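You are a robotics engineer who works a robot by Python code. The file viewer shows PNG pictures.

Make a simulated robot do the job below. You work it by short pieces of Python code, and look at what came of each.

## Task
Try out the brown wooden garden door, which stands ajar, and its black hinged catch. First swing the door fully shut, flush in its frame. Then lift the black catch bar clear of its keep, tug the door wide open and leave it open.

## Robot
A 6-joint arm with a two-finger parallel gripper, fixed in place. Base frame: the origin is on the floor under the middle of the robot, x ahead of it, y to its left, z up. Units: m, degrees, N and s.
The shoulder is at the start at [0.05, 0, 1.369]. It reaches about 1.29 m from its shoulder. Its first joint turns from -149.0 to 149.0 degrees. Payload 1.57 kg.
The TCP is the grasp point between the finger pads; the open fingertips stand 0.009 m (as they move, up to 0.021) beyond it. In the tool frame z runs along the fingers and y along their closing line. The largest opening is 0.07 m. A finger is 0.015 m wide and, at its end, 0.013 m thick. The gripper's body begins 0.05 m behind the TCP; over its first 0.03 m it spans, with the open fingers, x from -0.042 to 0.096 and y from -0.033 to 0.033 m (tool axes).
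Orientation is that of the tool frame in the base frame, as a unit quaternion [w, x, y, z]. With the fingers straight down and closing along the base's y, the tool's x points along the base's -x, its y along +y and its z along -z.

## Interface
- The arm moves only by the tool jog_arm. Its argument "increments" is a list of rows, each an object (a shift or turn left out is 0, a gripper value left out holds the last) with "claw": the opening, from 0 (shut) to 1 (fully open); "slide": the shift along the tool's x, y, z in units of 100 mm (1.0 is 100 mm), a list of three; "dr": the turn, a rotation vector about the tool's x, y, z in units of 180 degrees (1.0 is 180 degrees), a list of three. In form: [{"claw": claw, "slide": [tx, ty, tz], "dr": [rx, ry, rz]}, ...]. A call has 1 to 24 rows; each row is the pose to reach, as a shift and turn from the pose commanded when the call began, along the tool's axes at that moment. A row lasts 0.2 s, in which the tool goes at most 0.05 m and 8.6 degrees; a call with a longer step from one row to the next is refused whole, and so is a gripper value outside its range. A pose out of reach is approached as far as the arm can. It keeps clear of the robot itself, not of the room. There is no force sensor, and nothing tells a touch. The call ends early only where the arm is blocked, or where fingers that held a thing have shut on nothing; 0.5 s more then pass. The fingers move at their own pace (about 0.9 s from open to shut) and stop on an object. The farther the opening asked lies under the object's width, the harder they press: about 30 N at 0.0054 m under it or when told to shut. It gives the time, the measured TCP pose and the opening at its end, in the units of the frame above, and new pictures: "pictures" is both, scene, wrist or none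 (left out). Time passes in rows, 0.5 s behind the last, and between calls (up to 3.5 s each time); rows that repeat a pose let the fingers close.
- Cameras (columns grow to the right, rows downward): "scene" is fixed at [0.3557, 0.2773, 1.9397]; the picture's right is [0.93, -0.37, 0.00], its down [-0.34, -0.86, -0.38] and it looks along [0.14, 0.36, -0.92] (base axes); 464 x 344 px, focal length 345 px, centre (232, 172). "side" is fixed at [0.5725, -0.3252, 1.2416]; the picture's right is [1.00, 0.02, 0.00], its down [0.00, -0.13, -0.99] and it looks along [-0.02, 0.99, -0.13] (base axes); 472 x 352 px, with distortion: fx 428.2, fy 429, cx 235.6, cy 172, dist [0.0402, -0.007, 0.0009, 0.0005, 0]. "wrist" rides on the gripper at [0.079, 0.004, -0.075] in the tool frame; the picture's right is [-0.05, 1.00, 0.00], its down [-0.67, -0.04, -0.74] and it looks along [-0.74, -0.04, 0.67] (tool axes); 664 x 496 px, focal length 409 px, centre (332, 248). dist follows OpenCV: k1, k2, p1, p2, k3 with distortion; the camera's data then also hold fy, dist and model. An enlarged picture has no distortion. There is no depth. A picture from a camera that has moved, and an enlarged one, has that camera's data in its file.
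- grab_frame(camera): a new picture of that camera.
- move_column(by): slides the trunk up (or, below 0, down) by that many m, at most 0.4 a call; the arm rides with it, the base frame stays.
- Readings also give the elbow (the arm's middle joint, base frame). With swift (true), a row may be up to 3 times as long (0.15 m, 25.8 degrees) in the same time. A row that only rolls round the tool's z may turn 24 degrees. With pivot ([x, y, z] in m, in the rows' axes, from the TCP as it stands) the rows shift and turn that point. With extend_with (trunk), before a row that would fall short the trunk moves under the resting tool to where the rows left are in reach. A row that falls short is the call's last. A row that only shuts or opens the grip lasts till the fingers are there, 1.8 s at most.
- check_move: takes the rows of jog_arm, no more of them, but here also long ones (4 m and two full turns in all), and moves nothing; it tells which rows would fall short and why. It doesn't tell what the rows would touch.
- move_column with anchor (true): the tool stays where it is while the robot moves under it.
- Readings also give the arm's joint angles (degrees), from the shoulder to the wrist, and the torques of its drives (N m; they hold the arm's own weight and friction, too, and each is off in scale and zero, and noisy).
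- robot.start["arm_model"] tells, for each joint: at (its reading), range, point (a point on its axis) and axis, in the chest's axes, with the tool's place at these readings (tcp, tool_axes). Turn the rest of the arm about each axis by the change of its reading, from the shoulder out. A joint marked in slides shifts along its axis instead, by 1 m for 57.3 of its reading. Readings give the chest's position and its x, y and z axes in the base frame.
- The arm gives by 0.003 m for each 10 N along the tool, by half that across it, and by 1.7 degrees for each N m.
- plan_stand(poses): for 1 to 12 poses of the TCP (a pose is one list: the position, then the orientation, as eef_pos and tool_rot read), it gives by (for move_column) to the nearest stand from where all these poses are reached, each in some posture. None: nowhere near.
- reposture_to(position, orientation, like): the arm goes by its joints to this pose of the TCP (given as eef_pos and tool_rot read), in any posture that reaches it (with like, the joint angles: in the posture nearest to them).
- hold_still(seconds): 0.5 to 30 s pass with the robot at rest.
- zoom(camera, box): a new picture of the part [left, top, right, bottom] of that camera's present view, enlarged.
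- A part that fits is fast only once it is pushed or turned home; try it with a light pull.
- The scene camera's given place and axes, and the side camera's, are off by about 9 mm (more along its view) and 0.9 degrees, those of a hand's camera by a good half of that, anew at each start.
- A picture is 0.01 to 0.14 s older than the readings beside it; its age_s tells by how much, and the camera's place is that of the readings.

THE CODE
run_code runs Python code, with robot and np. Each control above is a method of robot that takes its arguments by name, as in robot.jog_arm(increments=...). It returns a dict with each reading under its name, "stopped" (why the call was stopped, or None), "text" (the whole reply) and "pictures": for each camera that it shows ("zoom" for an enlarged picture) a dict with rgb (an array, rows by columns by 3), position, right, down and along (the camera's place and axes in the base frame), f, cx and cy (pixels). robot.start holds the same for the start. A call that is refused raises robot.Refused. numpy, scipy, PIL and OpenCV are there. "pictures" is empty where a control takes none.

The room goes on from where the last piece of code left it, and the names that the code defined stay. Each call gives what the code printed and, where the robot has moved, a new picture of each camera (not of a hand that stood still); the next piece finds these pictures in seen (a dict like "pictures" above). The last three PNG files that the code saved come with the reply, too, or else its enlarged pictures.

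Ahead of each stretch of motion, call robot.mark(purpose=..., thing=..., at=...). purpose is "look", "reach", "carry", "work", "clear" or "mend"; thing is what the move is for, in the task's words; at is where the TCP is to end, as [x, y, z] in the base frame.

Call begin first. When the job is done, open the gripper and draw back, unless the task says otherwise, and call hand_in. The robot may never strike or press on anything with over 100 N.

Request:
begin()

```text
The code runs in /workdir/runs/start0.
time: 0.0
eef_pos: [0.7003, 0.2041, 1.1824]
tool_rot: [0.0, 0.0, 1.0, -0.001]
width: 0.0696
joint angles: [-17.5, 0.0, 5.9, 5.7, 0.0, -90.0, 17.5]
joint torques: [0.09, -0.02, 0.15, 0.13, 0.02, -0.03, 0.0]
elbow: [0.605, 0.1746, 1.3672]
trunk travel left (down, up): [-0.864, 0.106]
chest position: [0.0, 0.0002, 1.3697]
chest axes: [[1.0, 0.0, -0.0001], [0.0, 1.0, 0.0], [0.0001, 0.0, 1.0]]
at 0 s; pictures: scene, wrist, side
```

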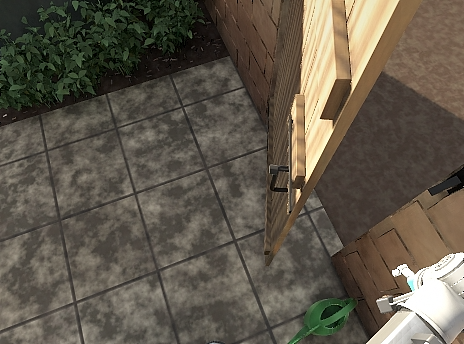

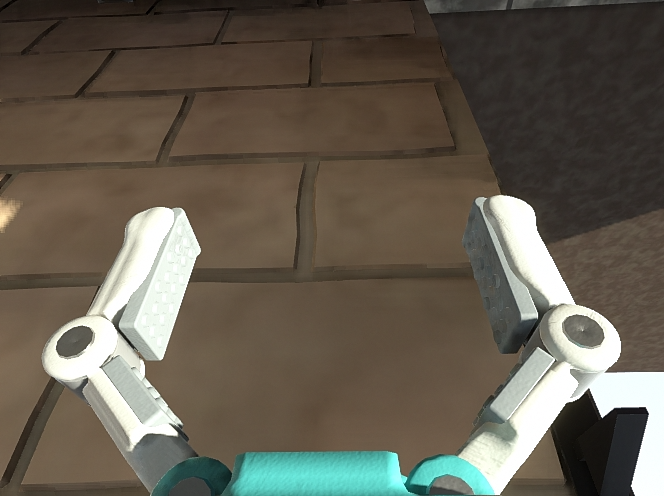

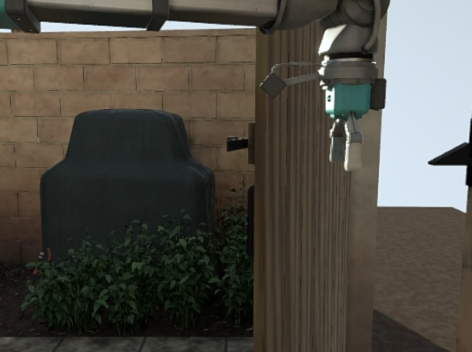

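```python
import json
for k,v in robot.start.items():
    if k not in('pictures',): print(k, v)
for c,p in robot.start['pictures'].items():
    print(c,{k:v for k,v in p.items() if k!='rgb'})
from PIL import Image
def save(p,name,scale=1):
    im=Image.fromarray(np.asarray(p['rgb']).astype(np.uint8))
    if scale!=1: im=im.resize((int(im.width*scale),int(im.height*scale)),Image.LANCZOS)
    im.save(name)
z1=robot.zoom(camera='scene',box=[232,86,348,260])
print(z1['text'])
z2=robot.zoom(camera='scene',box=[0,0,464,344])
z3=robot.zoom(camera='side',box=[0,0,472,352])
```

```text
stopped None
text time: 0.0
eef_pos: [0.7003, 0.2041, 1.1824]
tool_rot: [0.0, 0.0, 1.0, -0.001]
width: 0.0696
joint angles: [-17.5, 0.0, 5.9, 5.7, 0.0, -90.0, 17.5]
joint torques: [0.09, -0.02, 0.15, 0.13, 0.02, -0.03, 0.0]
elbow: [0.605, 0.1746, 1.3672]
trunk travel left (down, up): [-0.864, 0.106]
chest position: [0.0, 0.0002, 1.3697]
chest axes: [[1.0, 0.0, -0.0001], [0.0, 1.0, 0.0], [0.0001, 0.0, 1.0]]
time 0.0
eef_pos [0.7003, 0.2041, 1.1824]
tool_rot [0.0, 0.0, 1.0, -0.001]
width 0.0696
joint angles [-17.5, 0.0, 5.9, 5.7, 0.0, -90.0, 17.5]
joint torques [0.09, -0.02, 0.15, 0.13, 0.02, -0.03, 0.0]
elbow [0.605, 0.1746, 1.3672]
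trunk travel left (down, up) [-0.864, 0.106]
chest position [0.0, 0.0002, 1.3697]
chest axes [[1.0, 0.0, -0.0001], [0.0, 1.0, 0.0], [0.0001, 0.0, 1.0]]
arm_model {'at': [-17.51, 0.0, 5.9, 5.67, 0.0, -90.0, 17.5], 'range': [[-147.0, 147.0], [0.0, 0.0], [0.0, 18.0], [0.0, 18.0], [-164.0, 164.0], [-115.0, 115.0], [-172.0, 172.0]], 'point': [[0.0499, 0.0, -0.1098], [0.0499, -0.0001, 0.0002], [0.4914, 0.1392, 0.0002], [0.6048, 0.175, 0.0002], [0.6048, 0.175, 0.0002], [0.7002, 0.2051, 0.0002], [0.7002, 0.2051, -0.0648]], 'axis': [[0.0001, 0.0, -1.0], [0.0, 0.0, 0.0], [0.9537, 0.3008, 0.0001], [0.9537, 0.3008, 0.0001], [0.9537, 0.3008, 0.0001], [0.3008, -0.9537, 0.0], [0.0002, 0.0, -1.0]], 'slides': [False, False, True, True, False, False, False], 'tcp': [0.7002, 0.2051, -0.1859], 'tool_axes': [[-1.0, -0.0001, -0.0002], [-0.0001, 1.0, 0.0], [0.0002, 0.0, -1.0]]}
scene {'position': array([0.3557, 0.2773, 1.9397]), 'right': array([ 0.9285, -0.3712,  0.    ]), 'down': array([-0.3428, -0.8574, -0.3839]), 'along': array([ 0.1425,  0.3565, -0.9234]), 'f': 344.8, 'cx': 232.0, 'cy': 172.0, 'age_s': 0.029}
wrist {'position': array([0.6215, 0.2088, 1.2585]), 'right': array([0.0539, 0.9986, 0.    ]), 'down': array([ 0.6658, -0.036 ,  0.7453]), 'along': array([ 0.7441, -0.0402, -0.6668]), 'f': 409.2, 'cx': 332.0, 'cy': 248.0, 'age_s': 0.053}
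side {'position': array([ 0.5725, -0.3252,  1.2416]), 'right': array([0.9999, 0.0154, 0.    ]), 'down': array([ 0.002 , -0.1309, -0.9914]), 'along': array([-0.0152,  0.9913, -0.1309]), 'f': 428.2, 'cx': 235.6, 'cy': 172.0, 'fy': 429.0, 'dist': array([ 0.0402, -0.007 ,  0.0009,  0.0005,  0.    ]), 'model': 'radial', 'age_s': 0.03}
1.98 times; it has an f, cx and cy of its own
at 0 s; pictures: 002_zoom.png, 003_zoom.png, 004_zoom.png
```

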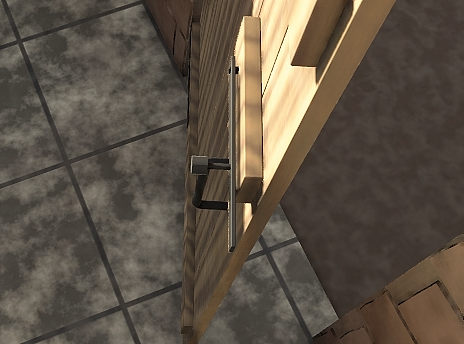

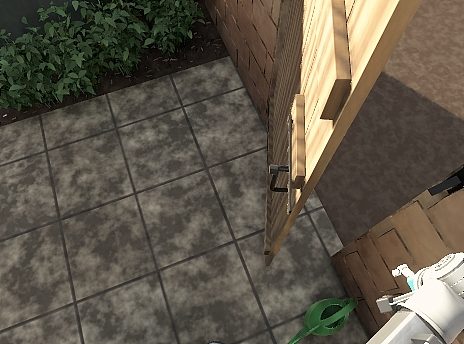

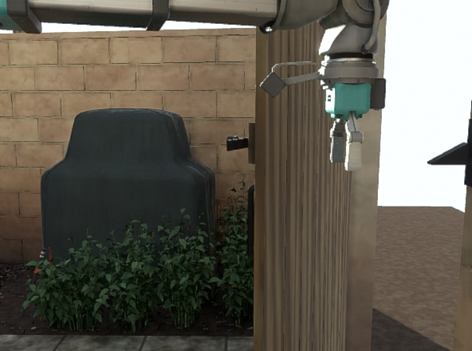

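```python
def Z(cam,box,name,scale=2):
    r=robot.zoom(camera=cam,box=box); p=r['pictures']['zoom']; save(p,name,scale); print(name,r['text'],{k:v for k,v in p.items() if k!='rgb'},p['rgb'].shape); return p
a=Z('scene',[250,150,330,210],'a.png')
b=Z('side',[205,115,285,175],'b.png')
c=Z('side',[392,120,472,200],'c.png')
```

```text
a.png 5.73 times; it has an f, cx and cy of its own {'position': array([0.3557, 0.2773, 1.9397]), 'right': array([ 0.9285, -0.3712,  0.    ]), 'down': array([-0.3428, -0.8574, -0.3839]), 'along': array([ 0.1425,  0.3565, -0.9234]), 'f': 1977.0, 'cx': -100.5, 'cy': 126.1, 'age_s': 0.029} (344, 464, 3)
b.png 5.86 times; it has an f, cx and cy of its own {'position': array([ 0.5725, -0.3252,  1.2416]), 'right': array([0.9999, 0.0154, 0.    ]), 'down': array([ 0.002 , -0.1309, -0.9914]), 'along': array([-0.0152,  0.9913, -0.1309]), 'f': 2509.1, 'cx': 181.0, 'cy': 333.1, 'age_s': 0.03} (351, 472, 3)
c.png 4.42 times; it has an f, cx and cy of its own {'position': array([ 0.5725, -0.3252,  1.2416]), 'right': array([0.9999, 0.0154, 0.    ]), 'down': array([ 0.002 , -0.1309, -0.9914]), 'along': array([-0.0152,  0.9913, -0.1309]), 'f': 1893.4, 'cx': -594.2, 'cy': 228.2, 'age_s': 0.03} (351, 472, 3)
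at 0 s; pictures: a.png, b.png, c.png
```

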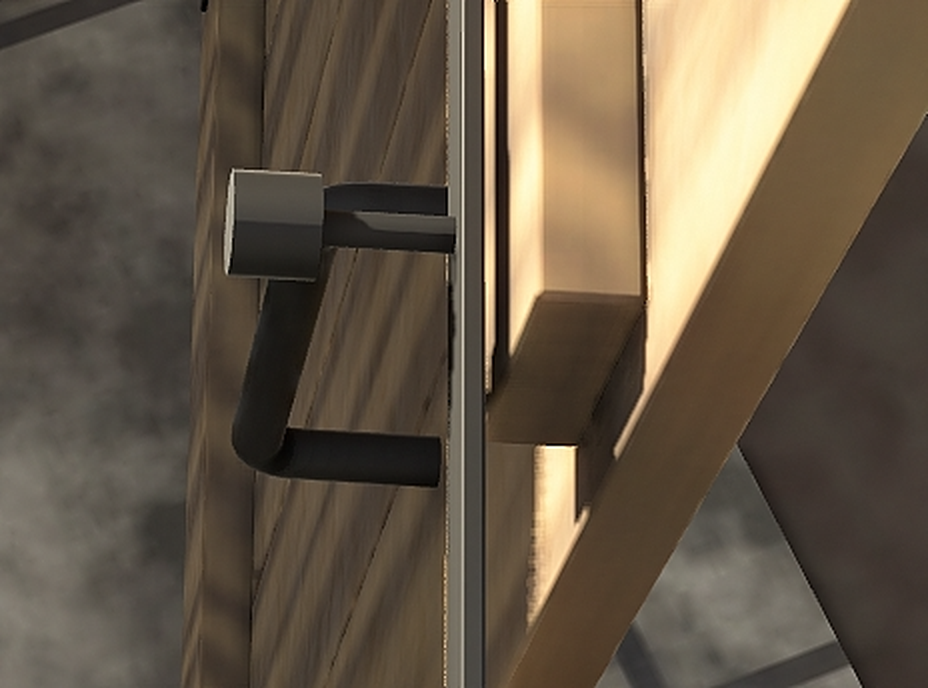

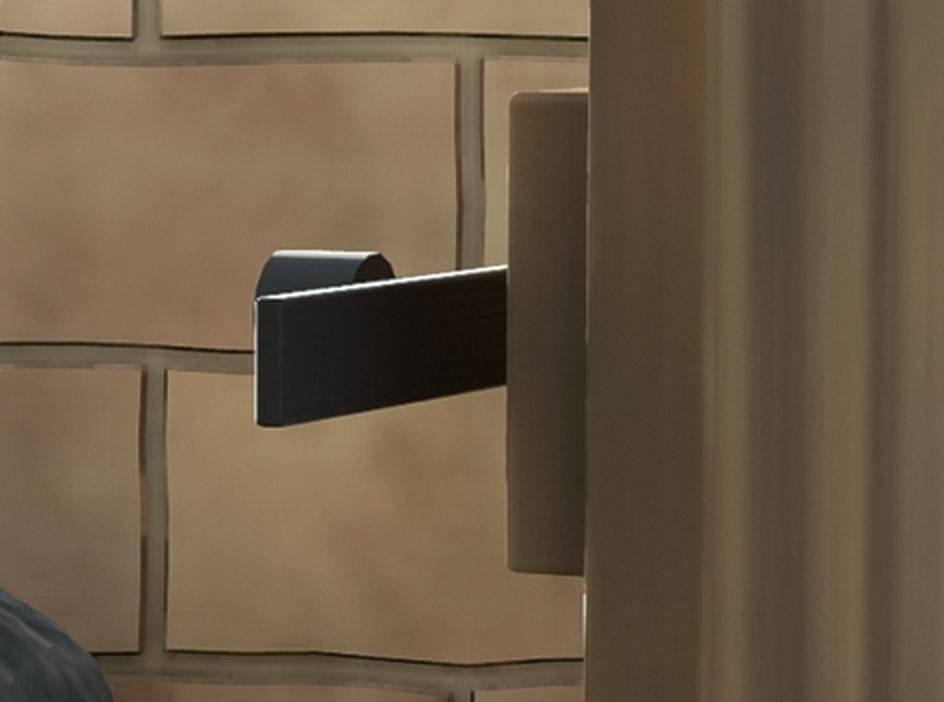

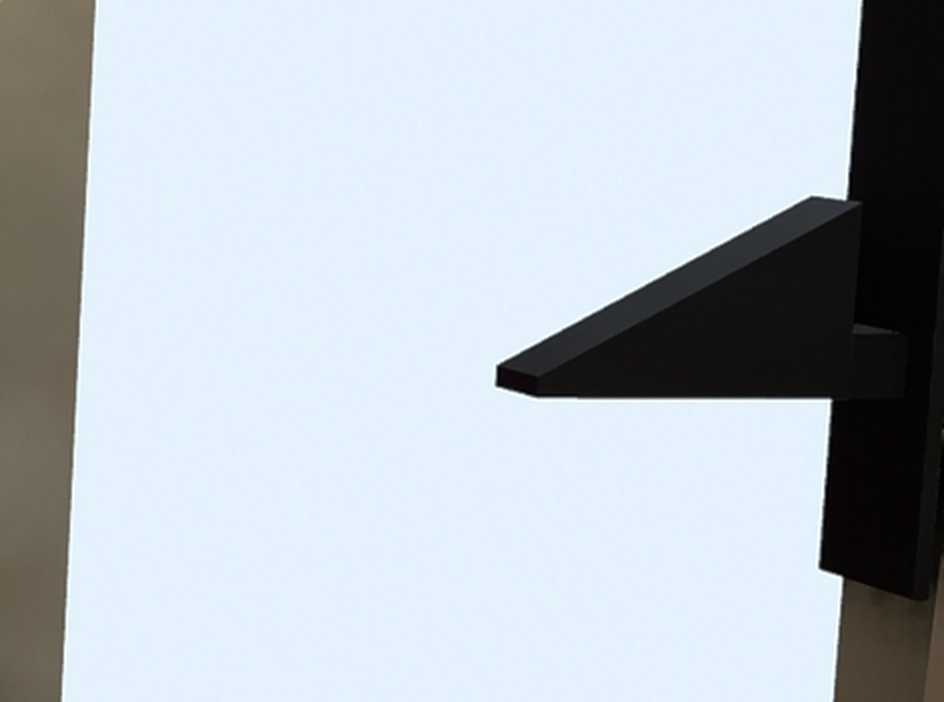

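```python
d=Z('scene',[384,150,464,210],'d.png')
e=Z('side',[180,160,340,280],'e.png')
f=Z('scene',[240,85,340,160],'f.png')
```

```text
d.png 5.73 times; it has an f, cx and cy of its own {'position': array([0.3557, 0.2773, 1.9397]), 'right': array([ 0.9285, -0.3712,  0.    ]), 'down': array([-0.3428, -0.8574, -0.3839]), 'along': array([ 0.1425,  0.3565, -0.9234]), 'f': 1977.0, 'cx': -866.1, 'cy': 126.1, 'age_s': 0.029} (344, 464, 3)
e.png 2.94 times; it has an f, cx and cy of its own {'position': array([ 0.5725, -0.3252,  1.2416]), 'right': array([0.9999, 0.0154, 0.    ]), 'down': array([ 0.002 , -0.1309, -0.9914]), 'along': array([-0.0152,  0.9913, -0.1309]), 'f': 1258.0, 'cx': 164.6, 'cy': 35.1, 'age_s': 0.03} (351, 472, 3)
f.png 4.59 times; it has an f, cx and cy of its own {'position': array([0.3557, 0.2773, 1.9397]), 'right': array([ 0.9285, -0.3712,  0.    ]), 'down': array([-0.3428, -0.8574, -0.3839]), 'along': array([ 0.1425,  0.3565, -0.9234]), 'f': 1581.6, 'cx': -34.0, 'cy': 399.0, 'age_s': 0.029} (344, 464, 3)
at 0 s; pictures: d.png, e.png, f.png
```

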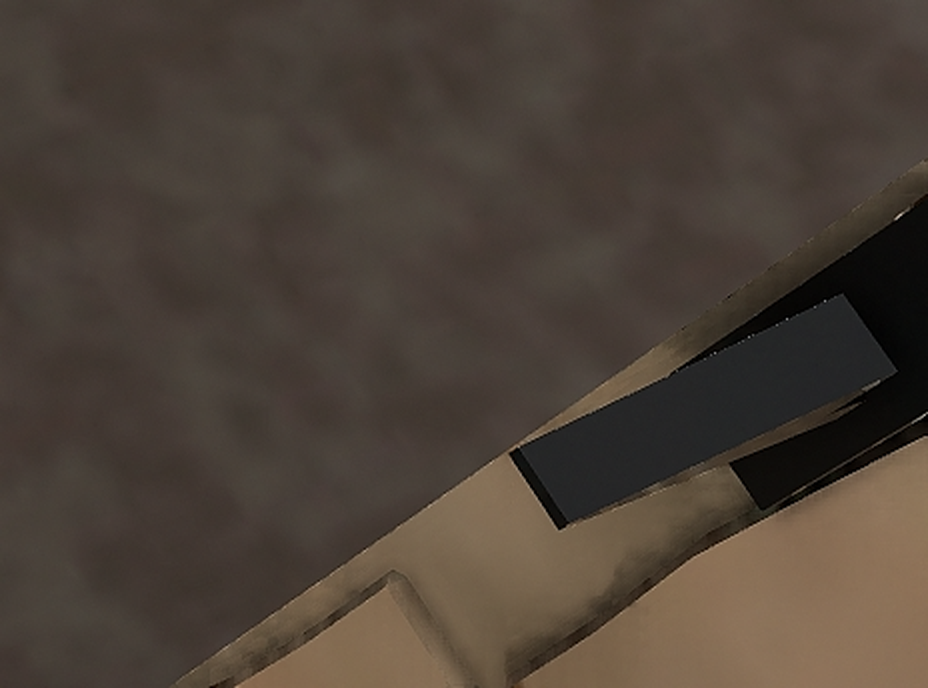

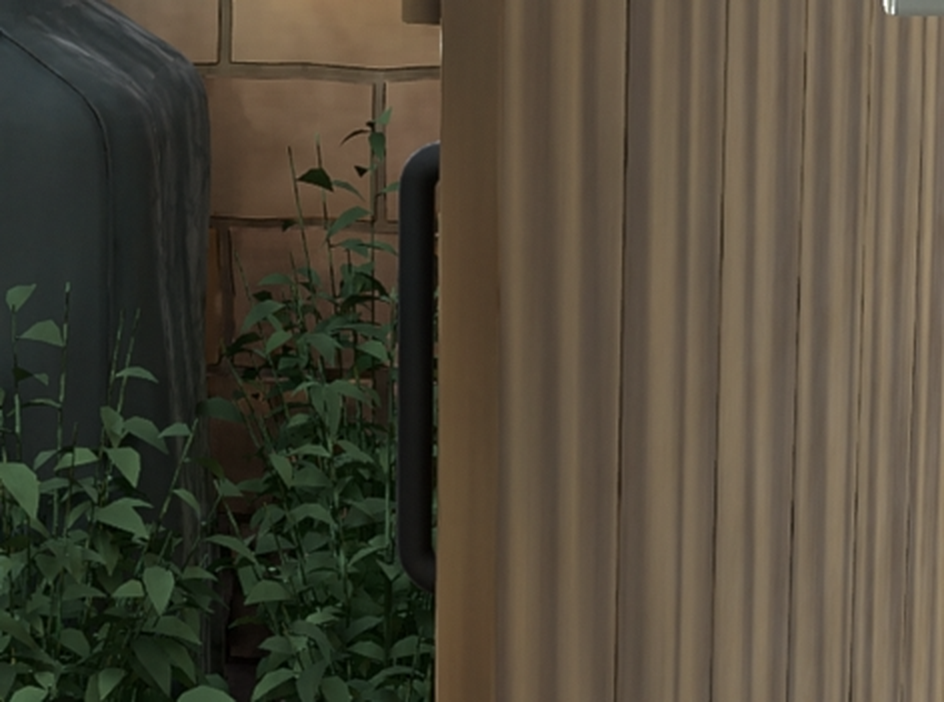

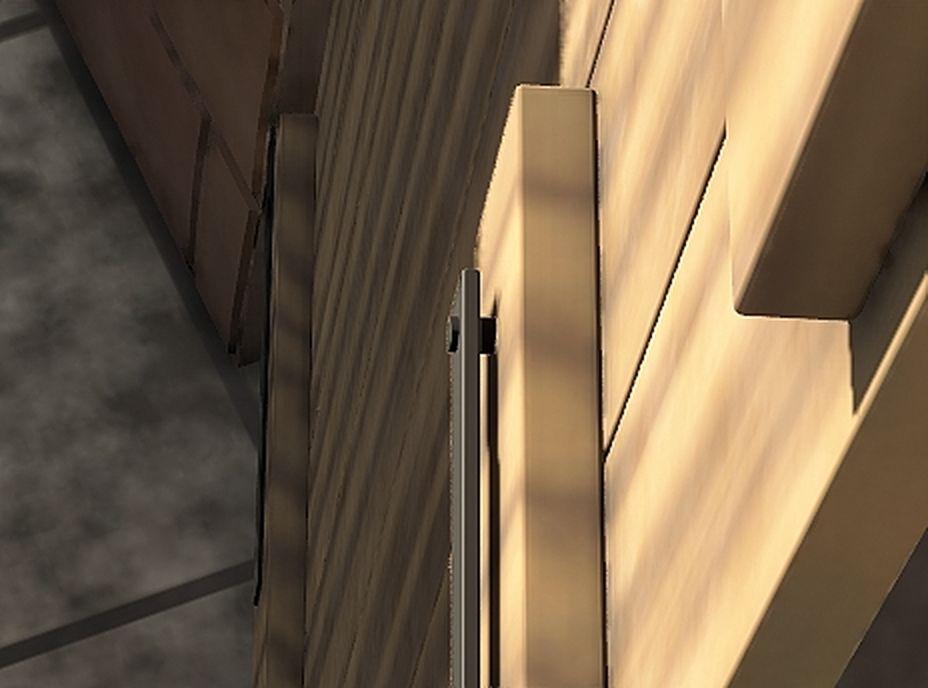

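```python
np.set_printoptions(precision=4,suppress=True)
def ray(p,u,v,s=1):
    u=u/s;v=v/s
    d=p['along']+p['right']*(u-p['cx'])/p['f']+p['down']*(v-p['cy'])/p.get('fy',p['f'])
    return np.array(p['position']),d/np.linalg.norm(d)
def tri(*rs):
    A=np.zeros((3,3));B=np.zeros(3)
    for o,d in rs:
        M=np.eye(3)-np.outer(d,d);A+=M;B+=M@o
    x=np.linalg.solve(A,B)
    return x,[round(float(np.linalg.norm(np.cross(x-o,d))),4) for o,d in rs]
def hit(r,ax,val):
    o,d=r;return o+d*(val-o[ax])/d[ax]
def proj(p,X,s=1):
    q=np.array(X)-p['position'];z=q@p['along']
    return np.array([p['cx']+p['f']*(q@p['right'])/z,p['cy']+p.get('fy',p['f'])*(q@p['down'])/z])*s
S0=robot.start['pictures']
print('keep tip near top',tri(ray(d,568,524,2),ray(c,541,377,2)))
print('keep tip far top',tri(ray(d,519,447,2),ray(c,498,366,2)))
print('keep top near',tri(ray(d,896,371,2),ray(c,861,203,2)), tri(ray(d,896,371,2),ray(c,861,203,2),ray(S0['wrist'],619,410)))
print('keep top far',tri(ray(d,843,294,2),ray(c,812,197,2)), tri(ray(d,843,294,2),ray(c,812,197,2),ray(S0['wrist'],647,408)))
print('knob top outer',tri(ray(a,232,222,2),ray(b,275,251,2)))
print('door foot',hit(ray(S0['scene'],267,266),2,0.03),hit(ray(S0['scene'],267,266),2,0.05))
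print('wall foot latch side',hit(ray(S0['scene'],331,257),2,0),hit(ray(S0['scene'],366,335),2,0))
print('wall foot hinge side',hit(ray(f,238,366,2),2,0),hit(ray(f,48,0,2),2,0))
g=Z('scene',[255,180,335,270],'g.png')
h=Z('scene',[200,0,360,120],'h.png')
i=Z('side',[240,0,420,180],'i.png')
```

```text
keep tip near top (array([0.877 , 0.3456, 1.1725]), [0.0095, 0.0095])
keep tip far top (array([0.8771, 0.3633, 1.1726]), [0.0096, 0.0096])
keep top near (array([0.9325, 0.3465, 1.2043]), [0.0105, 0.0105]) (array([0.9294, 0.3643, 1.1844]), [0.0321, 0.0133, 0.0411])
keep top far (array([0.9328, 0.3641, 1.2042]), [0.0105, 0.0105]) (array([0.9286, 0.3816, 1.1845]), [0.0324, 0.0134, 0.0419])
knob top outer (array([0.5489, 0.5354, 1.2009]), [0.0047, 0.0047])
door foot [0.6219 0.4353 0.03  ] [0.6191 0.4337 0.05  ]
wall foot latch side [ 0.9741  0.3508 -0.    ] [ 0.9549 -0.0617  0.    ]
wall foot hinge side [0.9774 1.2521 0.    ] [0.973  1.5896 0.    ]
g.png 3.82 times; it has an f, cx and cy of its own {'position': array([0.3557, 0.2773, 1.9397]), 'right': array([ 0.9285, -0.3712,  0.    ]), 'down': array([-0.3428, -0.8574, -0.3839]), 'along': array([ 0.1425,  0.3565, -0.9234]), 'f': 1318.0, 'cx': -8.8, 'cy': -30.6, 'age_s': 0.029} (344, 464, 3)
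h.png 2.87 times; it has an f, cx and cy of its own {'position': array([0.3557, 0.2773, 1.9397]), 'right': array([ 0.9285, -0.3712,  0.    ]), 'down': array([-0.3428, -0.8574, -0.3839]), 'along': array([ 0.1425,  0.3565, -0.9234]), 'f': 988.5, 'cx': 94.4, 'cy': 493.1, 'age_s': 0.029} (344, 464, 3)
i.png 1.96 times; it has an f, cx and cy of its own {'position': array([ 0.5725, -0.3252,  1.2416]), 'right': array([0.9999, 0.0154, 0.    ]), 'down': array([ 0.002 , -0.1309, -0.9914]), 'along': array([-0.0152,  0.9913, -0.1309]), 'f': 840.2, 'cx': 52.2, 'cy': 335.1, 'age_s': 0.03} (351, 472, 3)
at 0 s; pictures: g.png, h.png, i.png
```

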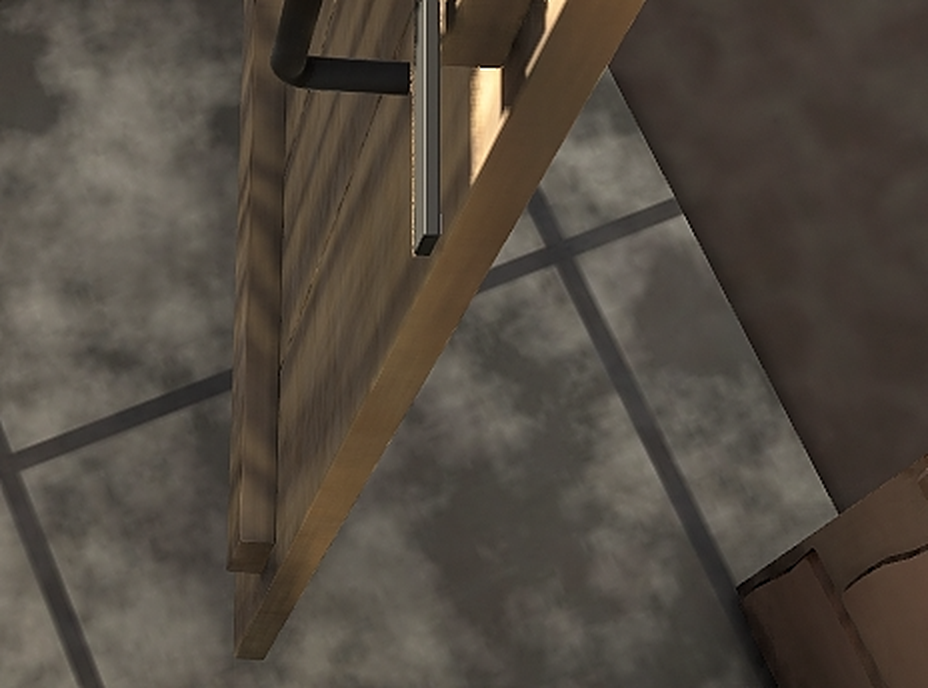

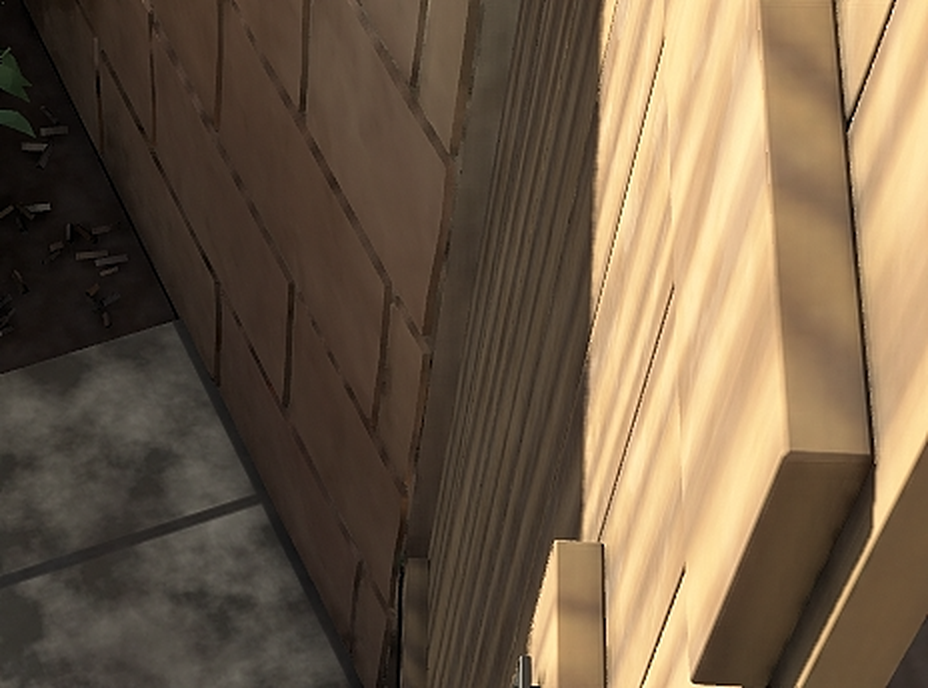

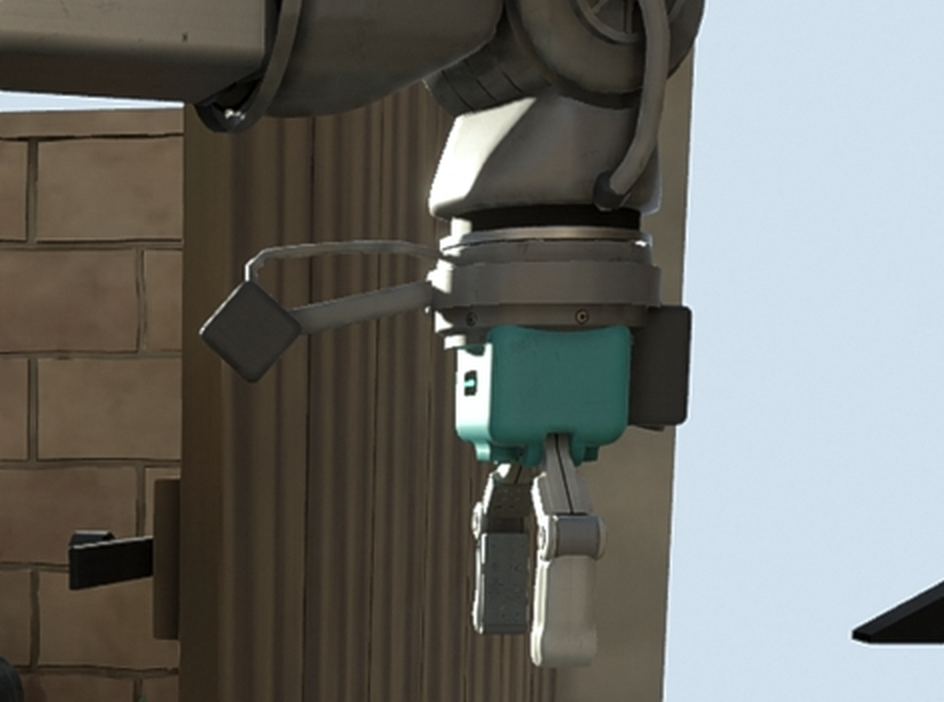

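```python
w1=Z('wrist',[534,366,664,496],'w1.png',1.5)
w2=Z('wrist',[380,0,540,120],'w2.png',1.5)
j=Z('scene',[365,250,445,320],'j.png')
```

```text
w1.png 3.82 times; it has an f, cx and cy of its own {'position': array([0.6215, 0.2088, 1.2585]), 'right': array([0.0539, 0.9986, 0.    ]), 'down': array([ 0.6658, -0.036 ,  0.7453]), 'along': array([ 0.7441, -0.0402, -0.6668]), 'f': 1561.3, 'cx': -602.7, 'cy': -450.2, 'age_s': 0.053} (496, 664, 3)
w2.png 4.13 times; it has an f, cx and cy of its own {'position': array([0.6215, 0.2088, 1.2585]), 'right': array([0.0539, 0.9986, 0.    ]), 'down': array([ 0.6658, -0.036 ,  0.7453]), 'along': array([ 0.7441, -0.0402, -0.6668]), 'f': 1691.4, 'cx': -197.1, 'cy': 1025.1, 'age_s': 0.053} (496, 664, 3)
j.png 4.91 times; it has an f, cx and cy of its own {'position': array([0.3557, 0.2773, 1.9397]), 'right': array([ 0.9285, -0.3712,  0.    ]), 'down': array([-0.3428, -0.8574, -0.3839]), 'along': array([ 0.1425,  0.3565, -0.9234]), 'f': 1694.6, 'cx': -618.2, 'cy': -383.3, 'age_s': 0.029} (344, 464, 3)
at 0 s; pictures: w1.png, w2.png, j.png
```

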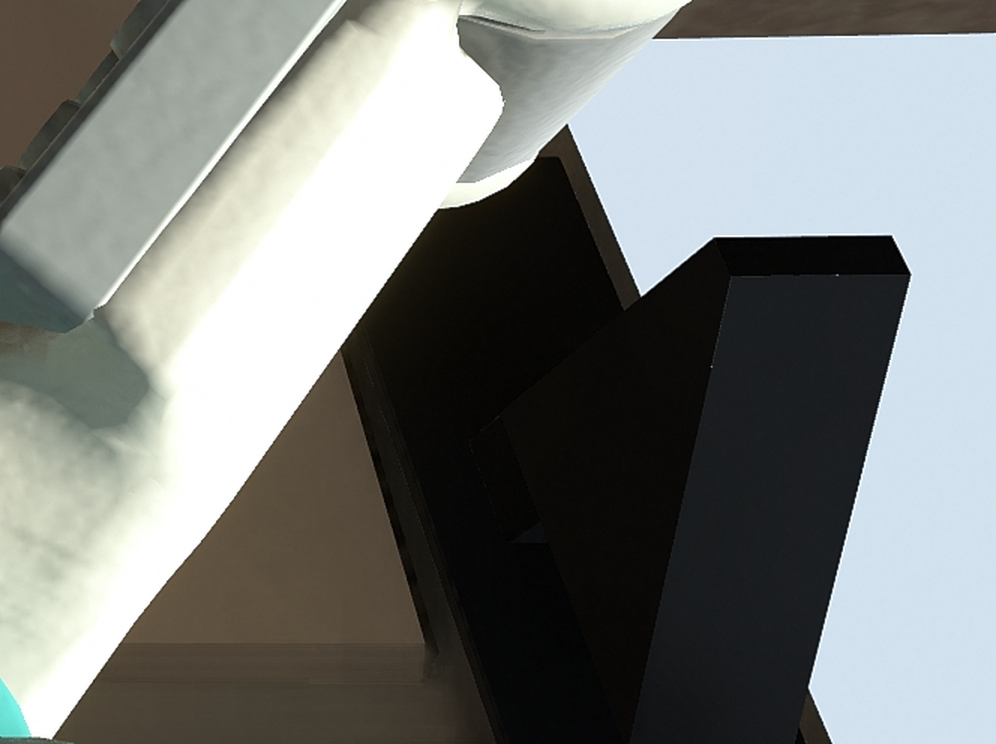

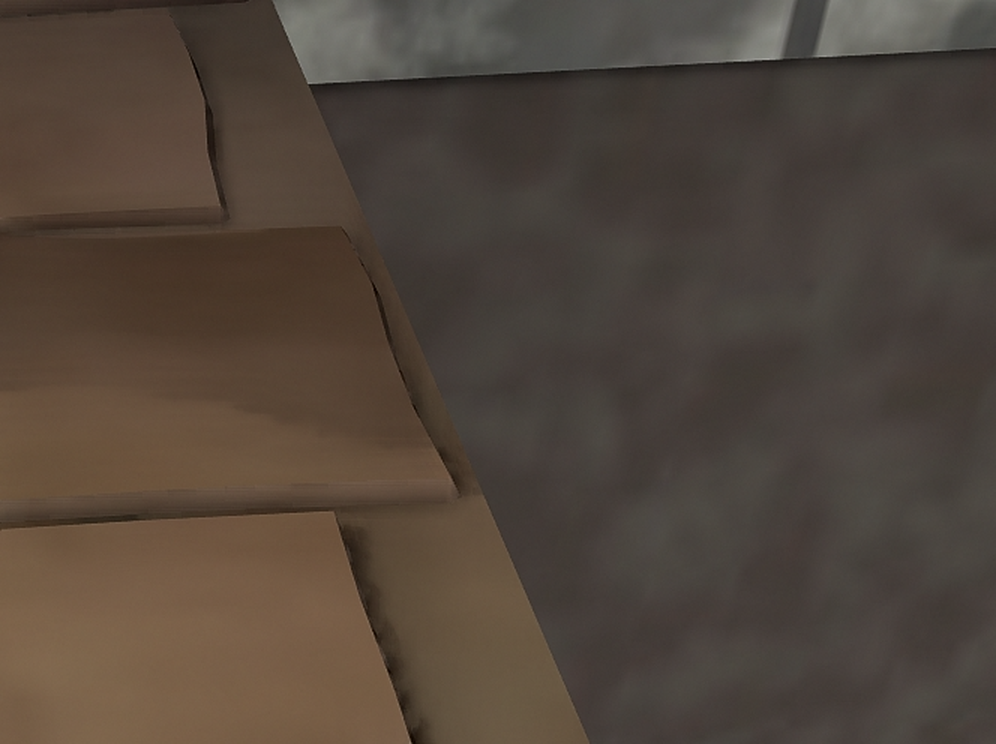

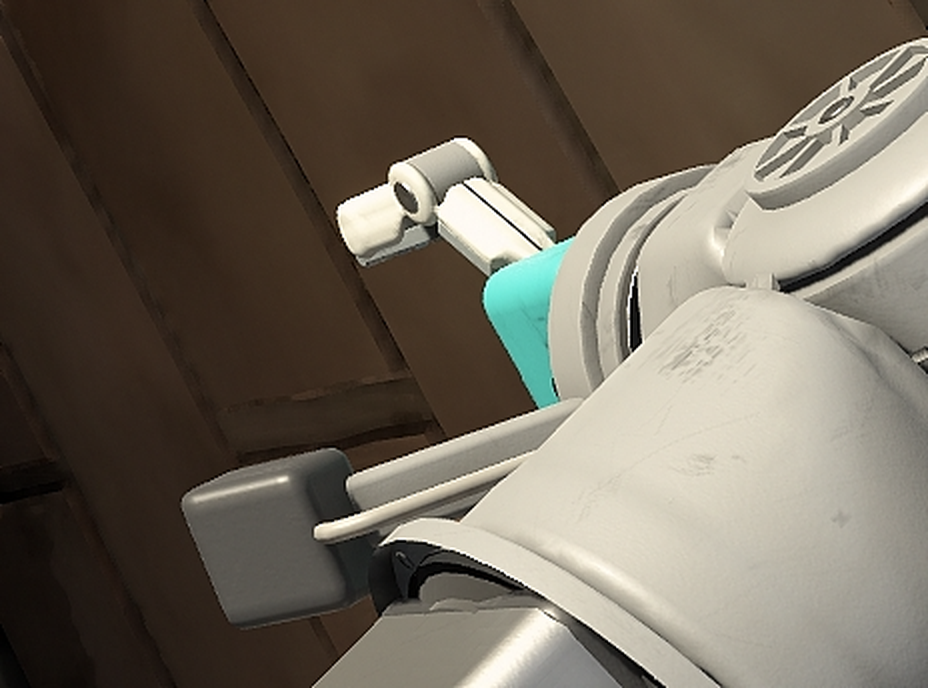

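```python
k=Z('side',[305,112,385,176],'k.png')
l=Z('scene',[150,220,400,344],'l.png')
m=Z('side',[0,0,280,120],'m.png')
```

```text
k.png 5.50 times; it has an f, cx and cy of its own {'position': array([ 0.5725, -0.3252,  1.2416]), 'right': array([0.9999, 0.0154, 0.    ]), 'down': array([ 0.002 , -0.1309, -0.9914]), 'along': array([-0.0152,  0.9913, -0.1309]), 'f': 2355.3, 'cx': -363.4, 'cy': 328.8, 'age_s': 0.03} (351, 472, 3)
l.png 1.86 times; it has an f, cx and cy of its own {'position': array([0.3557, 0.2773, 1.9397]), 'right': array([ 0.9285, -0.3712,  0.    ]), 'down': array([-0.3428, -0.8574, -0.3839]), 'along': array([ 0.1425,  0.3565, -0.9234]), 'f': 640.0, 'cx': 152.2, 'cy': 24.8, 'age_s': 0.029} (344, 464, 3)
m.png 1.70 times; it has an f, cx and cy of its own {'position': array([ 0.5725, -0.3252,  1.2416]), 'right': array([0.9999, 0.0154, 0.    ]), 'down': array([ 0.002 , -0.1309, -0.9914]), 'along': array([-0.0152,  0.9913, -0.1309]), 'f': 728.3, 'cx': 396.4, 'cy': 304.7, 'age_s': 0.03} (351, 472, 3)
at 0 s; pictures: k.png, l.png, m.png
```

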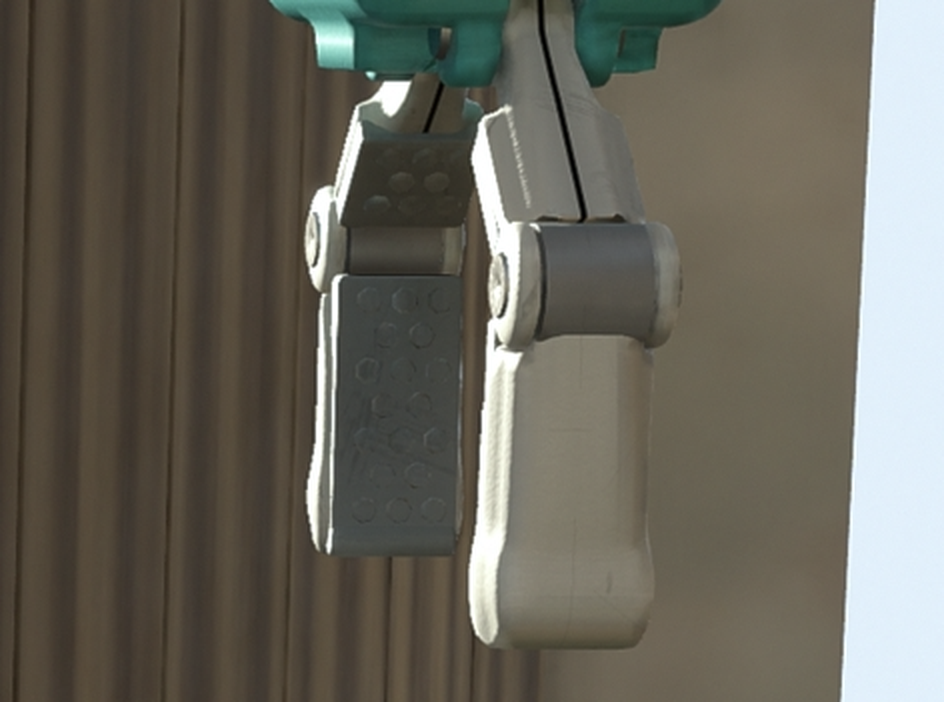

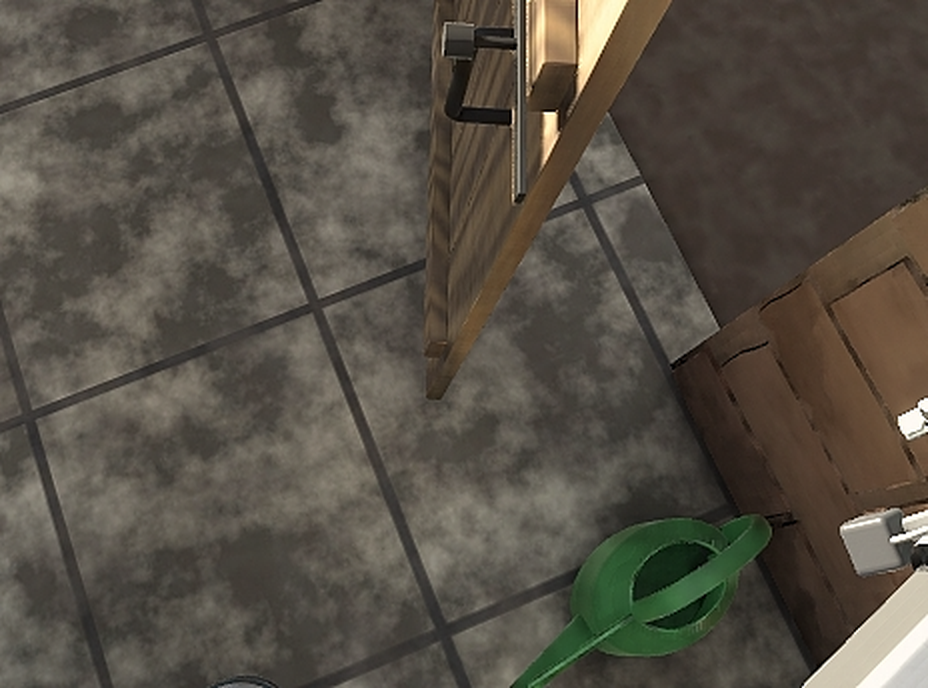

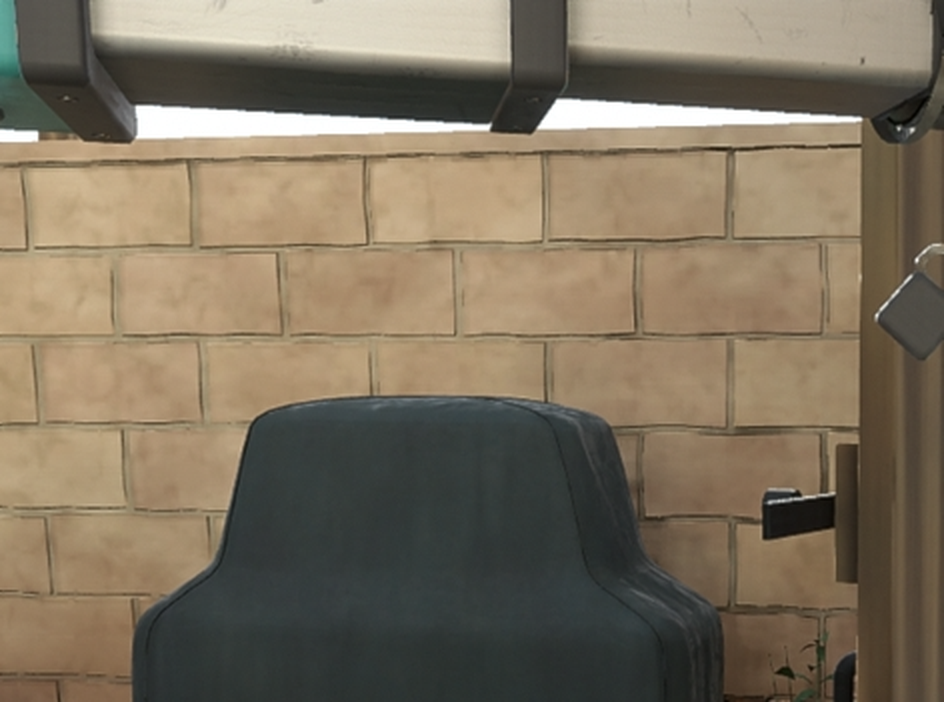

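```python
from scipy.optimize import least_squares
from scipy.spatial.transform import Rotation as Rot
CI={'scene':0,'side':1,'wrist':2}
def corr(p,cam,x):
    c6=x[6*CI[cam]:6*CI[cam]+6]
    R=np.array([p['right'],p['down'],p['along']]).T
    R2=R@Rot.from_rotvec(c6[3:]).as_matrix()
    q=dict(p);q['position']=np.array(p['position'])+R@c6[:3];q['right'],q['down'],q['along']=R2.T
    return q
OBS={ # name: list of (cam,pic,u,v,scale)
 'ktn':[('scene',d,568,524,2),('side',c,541,377,2),('wrist',w1,731,277,1.5)],
 'ktf':[('scene',d,519,447,2),('side',c,498,366,2),('wrist',w1,910,274,1.5)],
 'kpn':[('scene',d,896,371,2),('side',c,861,203,2)],
 'kpf':[('scene',d,843,294,2),('side',c,812,197,2)],
 'plate_bf':[('scene',d,700,420,2),('side',c,820,568,2),('wrist',w1,558,157,1.5)][1:],
 'bar_to':[('scene',g,422,235,2),('side',b,256,299,2)],
 'bar_ti':[('scene',g,439,235,2),('side',b,281,297,2)],
 'bar_bo':[('scene',g,415,254,2),('side',b,256,427,2)],
 'blk_t':[('scene',a,540,293,2),('side',b,510,94,2)],
 'pinP':[('scene',j,405,197,2),('side',k,313,238,2),('wrist',S0['wrist'],582.5,330.5,1)],
 'pinM':[('side',k,498,286,2),('wrist',S0['wrist'],75.5,342,1)],
 't00':[('scene',l,316,304,2)],'t10':[('scene',l,584,202,2)],'t-10':[('scene',l,28,417,2)],'t01':[('scene',l,210,37,2)],'t0-1':[('scene',l,444,631,2)],
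 'tedge':[('scene',g,678,206,2),('wrist',w2,800,58,1.5)],
 'wallfoot':[('scene',g,737,590,2)],
 'df':[('scene',g,236,657,2)],
}
def solve(OBS,extra):
    names=list(OBS)
    X0=[]
    for n in names:
        rs=[ray(p,u,v,s) for cam,p,u,v,s in OBS[n]]
        X0+=list(tri(*rs)[0] if len(rs)>1 else hit(rs[0],2,0))
    def res(x):
        P={n:x[18+3*i:21+3*i] for i,n in enumerate(names)}
        r=[]
        for n in names:
            for cam,p,u,v,s in OBS[n]:
                r+=list((proj(corr(p,cam,x),P[n],s)-[u,v])/(2.5 if s>1 else 1.0))
        for cam,kk in (('scene',1),('side',1),('wrist',.55)):
            c6=x[6*CI[cam]:6*CI[cam]+6]
            r+=list(c6/(kk*np.array([.006,.006,.009,.01,.01,.01])))
        r+=extra(P,x)
        return np.array(r)
    s=least_squares(res,np.r_[np.zeros(18),X0],x_scale=0.01)
    cov=np.linalg.pinv(s.jac.T@s.jac); sd=np.sqrt(np.diag(cov))
    P={n:s.x[18+3*i:21+3*i] for i,n in enumerate(names)}
    print('cost',s.cost,'maxres',np.abs(s.fun).max(),np.abs(s.fun).argmax(),len(s.fun));print(s.x[:18].reshape(3,6))
    for i,n in enumerate(names): print(n,P[n],sd[18+3*i:21+3*i])
    return s.x[:18],P
def online(p,cam,x,u,v,s,X,dirv=np.array([0,0,1.])):
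    o,dd=ray(corr(p,cam,x),u,v,s);n=np.cross(dd,dirv);n/=np.linalg.norm(n);return (X-o)@n
def extra0(P,x):
    r=[]
    for n in ['t00','t10','t-10','t01','t0-1','tedge','wallfoot']: r.append(P[n][2]/.003)
    r.append((P['df'][2]-.04)/.03)
    ex=(P['t10']-P['t-10'])/2;ey=(P['t01']-P['t0-1'])/2
    r+=list((P['t10']+P['t-10']-2*P['t00'])[:2]/.002)+list((P['t01']+P['t0-1']-2*P['t00'])[:2]/.002)
    r+=[(ex[0]-ey[1])/.002,(ex[1]+ey[0])/.001]
    r+=[(P['pinP'][1]+P['pinM'][1]-2*.2045)/.001,(P['pinP'][0]-.690)/.001,(P['pinM'][0]-.690)/.001,(P['pinP'][2]-P['pinM'][2])/.0005]
    r+=list((proj(corr(k,'side',x),[.7003,.240,1.1734],2)-[392,555])/10)
    r+=[online(g,'scene',x,565,0,2,P['df'])/.001, online(h,'scene',x,928,437,2,P['df'])/.001,online(e,'side',x,441,20,2,P['df'])/.001,online(e,'side',x,435,690,2,P['df'])/.001,online(i,'side',x,184,120,2,P['df'])/.001]
    return r
CX,P=solve(OBS,extra0)
```

```text
cost 33.91403764253682 maxres 3.1684098124180604 98 111
[[-0.0064  0.0038  0.0072  0.0184 -0.0146 -0.0051]
 [-0.0043  0.0021 -0.0048 -0.006   0.0066 -0.002 ]
 [ 0.0012 -0.0045  0.0069  0.0038 -0.0018 -0.0021]]
ktn [0.8813 0.3671 1.1599] [0.0018 0.002  0.0014]
ktf [0.8813 0.3852 1.1599] [0.0018 0.0021 0.0014]
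kpn [0.9379 0.3672 1.1922] [0.0022 0.0021 0.0014]
kpf [0.9382 0.3851 1.1921] [0.0022 0.0022 0.0015]
plate_bf [0.9487 0.3925 1.1199] [0.0025 0.0023 0.0016]
bar_to [0.5447 0.4496 1.1898] [0.0017 0.0025 0.0016]
bar_ti [0.5488 0.4477 1.1903] [0.0017 0.0024 0.0016]
bar_bo [0.5449 0.4495 1.1699] [0.0017 0.0025 0.0016]
blk_t [0.5855 0.5111 1.2202] [0.0017 0.0027 0.0017]
pinP [0.6907 0.2513 1.2121] [0.0007 0.0013 0.0012]
pinM [0.6903 0.1576 1.212 ] [0.0007 0.0014 0.0012]
t00 [0.4975 0.673  0.0005] [0.0043 0.0039 0.003 ]
t10 [ 0.9605  0.6729 -0.0021] [0.0046 0.0045 0.0029]
t-10 [ 0.0344  0.6736 -0.0008] [0.0055 0.0051 0.003 ]
t01 [0.4977 1.1418 0.0021] [0.0059 0.0055 0.0029]
t0-1 [0.4972 0.2031 0.0004] [0.0044 0.0037 0.003 ]
tedge [1.0482 0.6732 0.0001] [0.0041 0.0039 0.003 ]
wallfoot [ 0.9548  0.3993 -0.    ] [0.0038 0.0035 0.003 ]
df [0.5976 0.4853 0.0214] [0.0017 0.0027 0.0209]
at 0 s; pictures: none, as the robot has not moved
```

```python
def extra0(P,x):
    r=[]
    for n in ['t00','t10','t-10','t01','t0-1','tedge','wallfoot']: r.append(P[n][2]/.003)
    r.append((P['df'][2]-.04)/.03)
    ex=(P['t10']-P['t-10'])/2;ey=(P['t01']-P['t0-1'])/2
    r+=list((P['t10']+P['t-10']-2*P['t00'])[:2]/.002)+list((P['t01']+P['t0-1']-2*P['t00'])[:2]/.002)
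    r+=[(ex[1]+ey[0])/.001]
    r+=[(P['pinP'][1]+P['pinM'][1]-2*.2045)/.001,(P['pinP'][0]-.690)/.001,(P['pinM'][0]-.690)/.001,(P['pinP'][2]-P['pinM'][2])/.0005]
    r+=list((proj(corr(k,'side',x),[.7003,.240,1.1734],2)-[392,555])/10)
    r+=[online(g,'scene',x,565,0,2,P['df'])/.001, online(h,'scene',x,928,437,2,P['df'])/.001,online(e,'side',x,441,20,2,P['df'])/.001,online(e,'side',x,435,690,2,P['df'])/.001,online(i,'side',x,184,120,2,P['df'])/.001]
    return r
CX,P=solve(OBS,extra0)
def R_(p,cam,u,v,s=2): return ray(corr(p,cam,CX),u,v,s)
zb=P['bar_to'][2];zk=P['blk_t'][2]
e1=hit(R_(g,'scene',430,235),2,zb);e2=hit(R_(f,'scene',471,269),2,zb)
print('bar',e1,e2,np.linalg.norm(e2-e1),np.degrees(np.arctan2(*(e2-e1)[:2])))
b1=hit(R_(a,'scene',540,293),2,zk);b2=hit(R_(f,'scene',519,86),2,zk);b3=hit(R_(a,'scene',644,296),2,zk)
print('block',b1,b2,b3,np.linalg.norm(b2-b1),np.degrees(np.arctan2(*(b2-b1)[:2])))
zc=zb-.01
for nm,uv in dict(ko1=(232,169),ko2=(227,274),ki1=(323,173),ki2=(320,280),st1=(455,217),st2=(455,252)).items(): print(nm,hit(R_(a,'scene',*uv),2,zc))
print('knob top',tri(R_(a,'scene',234,222),R_(b,'side',275,251)))
print('pivot',hit(R_(f,'scene',452,334),2,zc))
print('handle low corner',tri(R_(a,'scene',257,447),R_(e,'side',416,572)))
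print('handle top corner',tri(R_(a,'scene',318,207),R_(e,'side',417,163)))
print('hinge wall foot',hit(R_(f,'scene',238,366),2,0),hit(R_(f,'scene',48,0),2,0))
for zz in (.25,.3,.35):print('low ledge',hit(R_(g,'scene',274,541),2,zz),hit(R_(f,'scene',317,114),2,zz))
```

```text
cost 10.665686736563451 maxres 1.8703374423761312 71 110
[[-0.0065  0.0039  0.0069  0.0187 -0.0146 -0.005 ]
 [-0.0044  0.0022 -0.0049 -0.0059  0.0067 -0.002 ]
 [ 0.0012 -0.0045  0.0069  0.0038 -0.0016 -0.0019]]
ktn [0.8814 0.3671 1.1599] [0.0018 0.002  0.0014]
ktf [0.8814 0.3853 1.16  ] [0.0018 0.0021 0.0014]
kpn [0.938  0.3672 1.1922] [0.0022 0.0021 0.0014]
kpf [0.9383 0.3851 1.1922] [0.0022 0.0022 0.0015]
plate_bf [0.9488 0.3926 1.1199] [0.0025 0.0023 0.0016]
bar_to [0.5447 0.4497 1.1898] [0.0017 0.0025 0.0016]
bar_ti [0.5488 0.4477 1.1903] [0.0017 0.0024 0.0016]
bar_bo [0.5449 0.4496 1.17  ] [0.0017 0.0025 0.0016]
blk_t [0.5855 0.5112 1.2203] [0.0017 0.0027 0.0017]
pinP [0.6907 0.2513 1.2122] [0.0007 0.0013 0.0012]
pinM [0.6903 0.1576 1.212 ] [0.0007 0.0014 0.0012]
t00 [0.4971 0.6747 0.0003] [0.0043 0.0039 0.003 ]
t10 [ 0.9485  0.6744 -0.0003] [0.005  0.0045 0.003 ]
t-10 [0.0454 0.675  0.0002] [0.0057 0.0051 0.003 ]
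t01 [ 0.4974  1.1555 -0.0002] [0.0059 0.0058 0.0029]
t0-1 [0.4969 0.1937 0.0001] [0.0044 0.0039 0.003 ]
tedge [1.0483 0.6736 0.0001] [0.0041 0.0039 0.003 ]
wallfoot [ 0.9549  0.3997 -0.    ] [0.0038 0.0035 0.003 ]
df [0.5976 0.4854 0.0227] [0.0017 0.0027 0.0209]
bar [0.5464 0.4488 1.1898] [0.6547 0.6789 1.1898] 0.25426086849597057 25.20439045935186
block [0.5857 0.5113 1.2203] [0.6791 0.7108 1.2203] [0.6043 0.5033 1.2203] 0.22033948563567807 25.081193512547635
ko1 [0.5515 0.5735 1.1798]
ko2 [0.5409 0.552  1.1798]
ki1 [0.5688 0.5657 1.1798]
ki2 [0.5582 0.5437 1.1798]
st1 [0.5902 0.5465 1.1798]
st2 [0.5868 0.5393 1.1798]
knob top (array([0.5445, 0.558 , 1.1913]), [0.0005, 0.0005])
pivot [0.6449 0.667  1.1798]
handle low corner (array([0.5942, 0.5967, 0.9186]), [0.0002, 0.0002])
handle top corner (array([0.5936, 0.5972, 1.0772]), [0.0004, 0.0004])
hinge wall foot [0.9569 1.3078 0.    ] [0.9513 1.6524 0.    ]
low ledge [0.6188 0.5174 0.25  ] [0.9997 1.328  0.25  ]
low ledge [0.6108 0.5103 0.3   ] [0.9804 1.2968 0.3   ]
low ledge [0.6028 0.5032 0.35  ] [0.9611 1.2656 0.35  ]
at 0 s; pictures: none, as the robot has not moved
```

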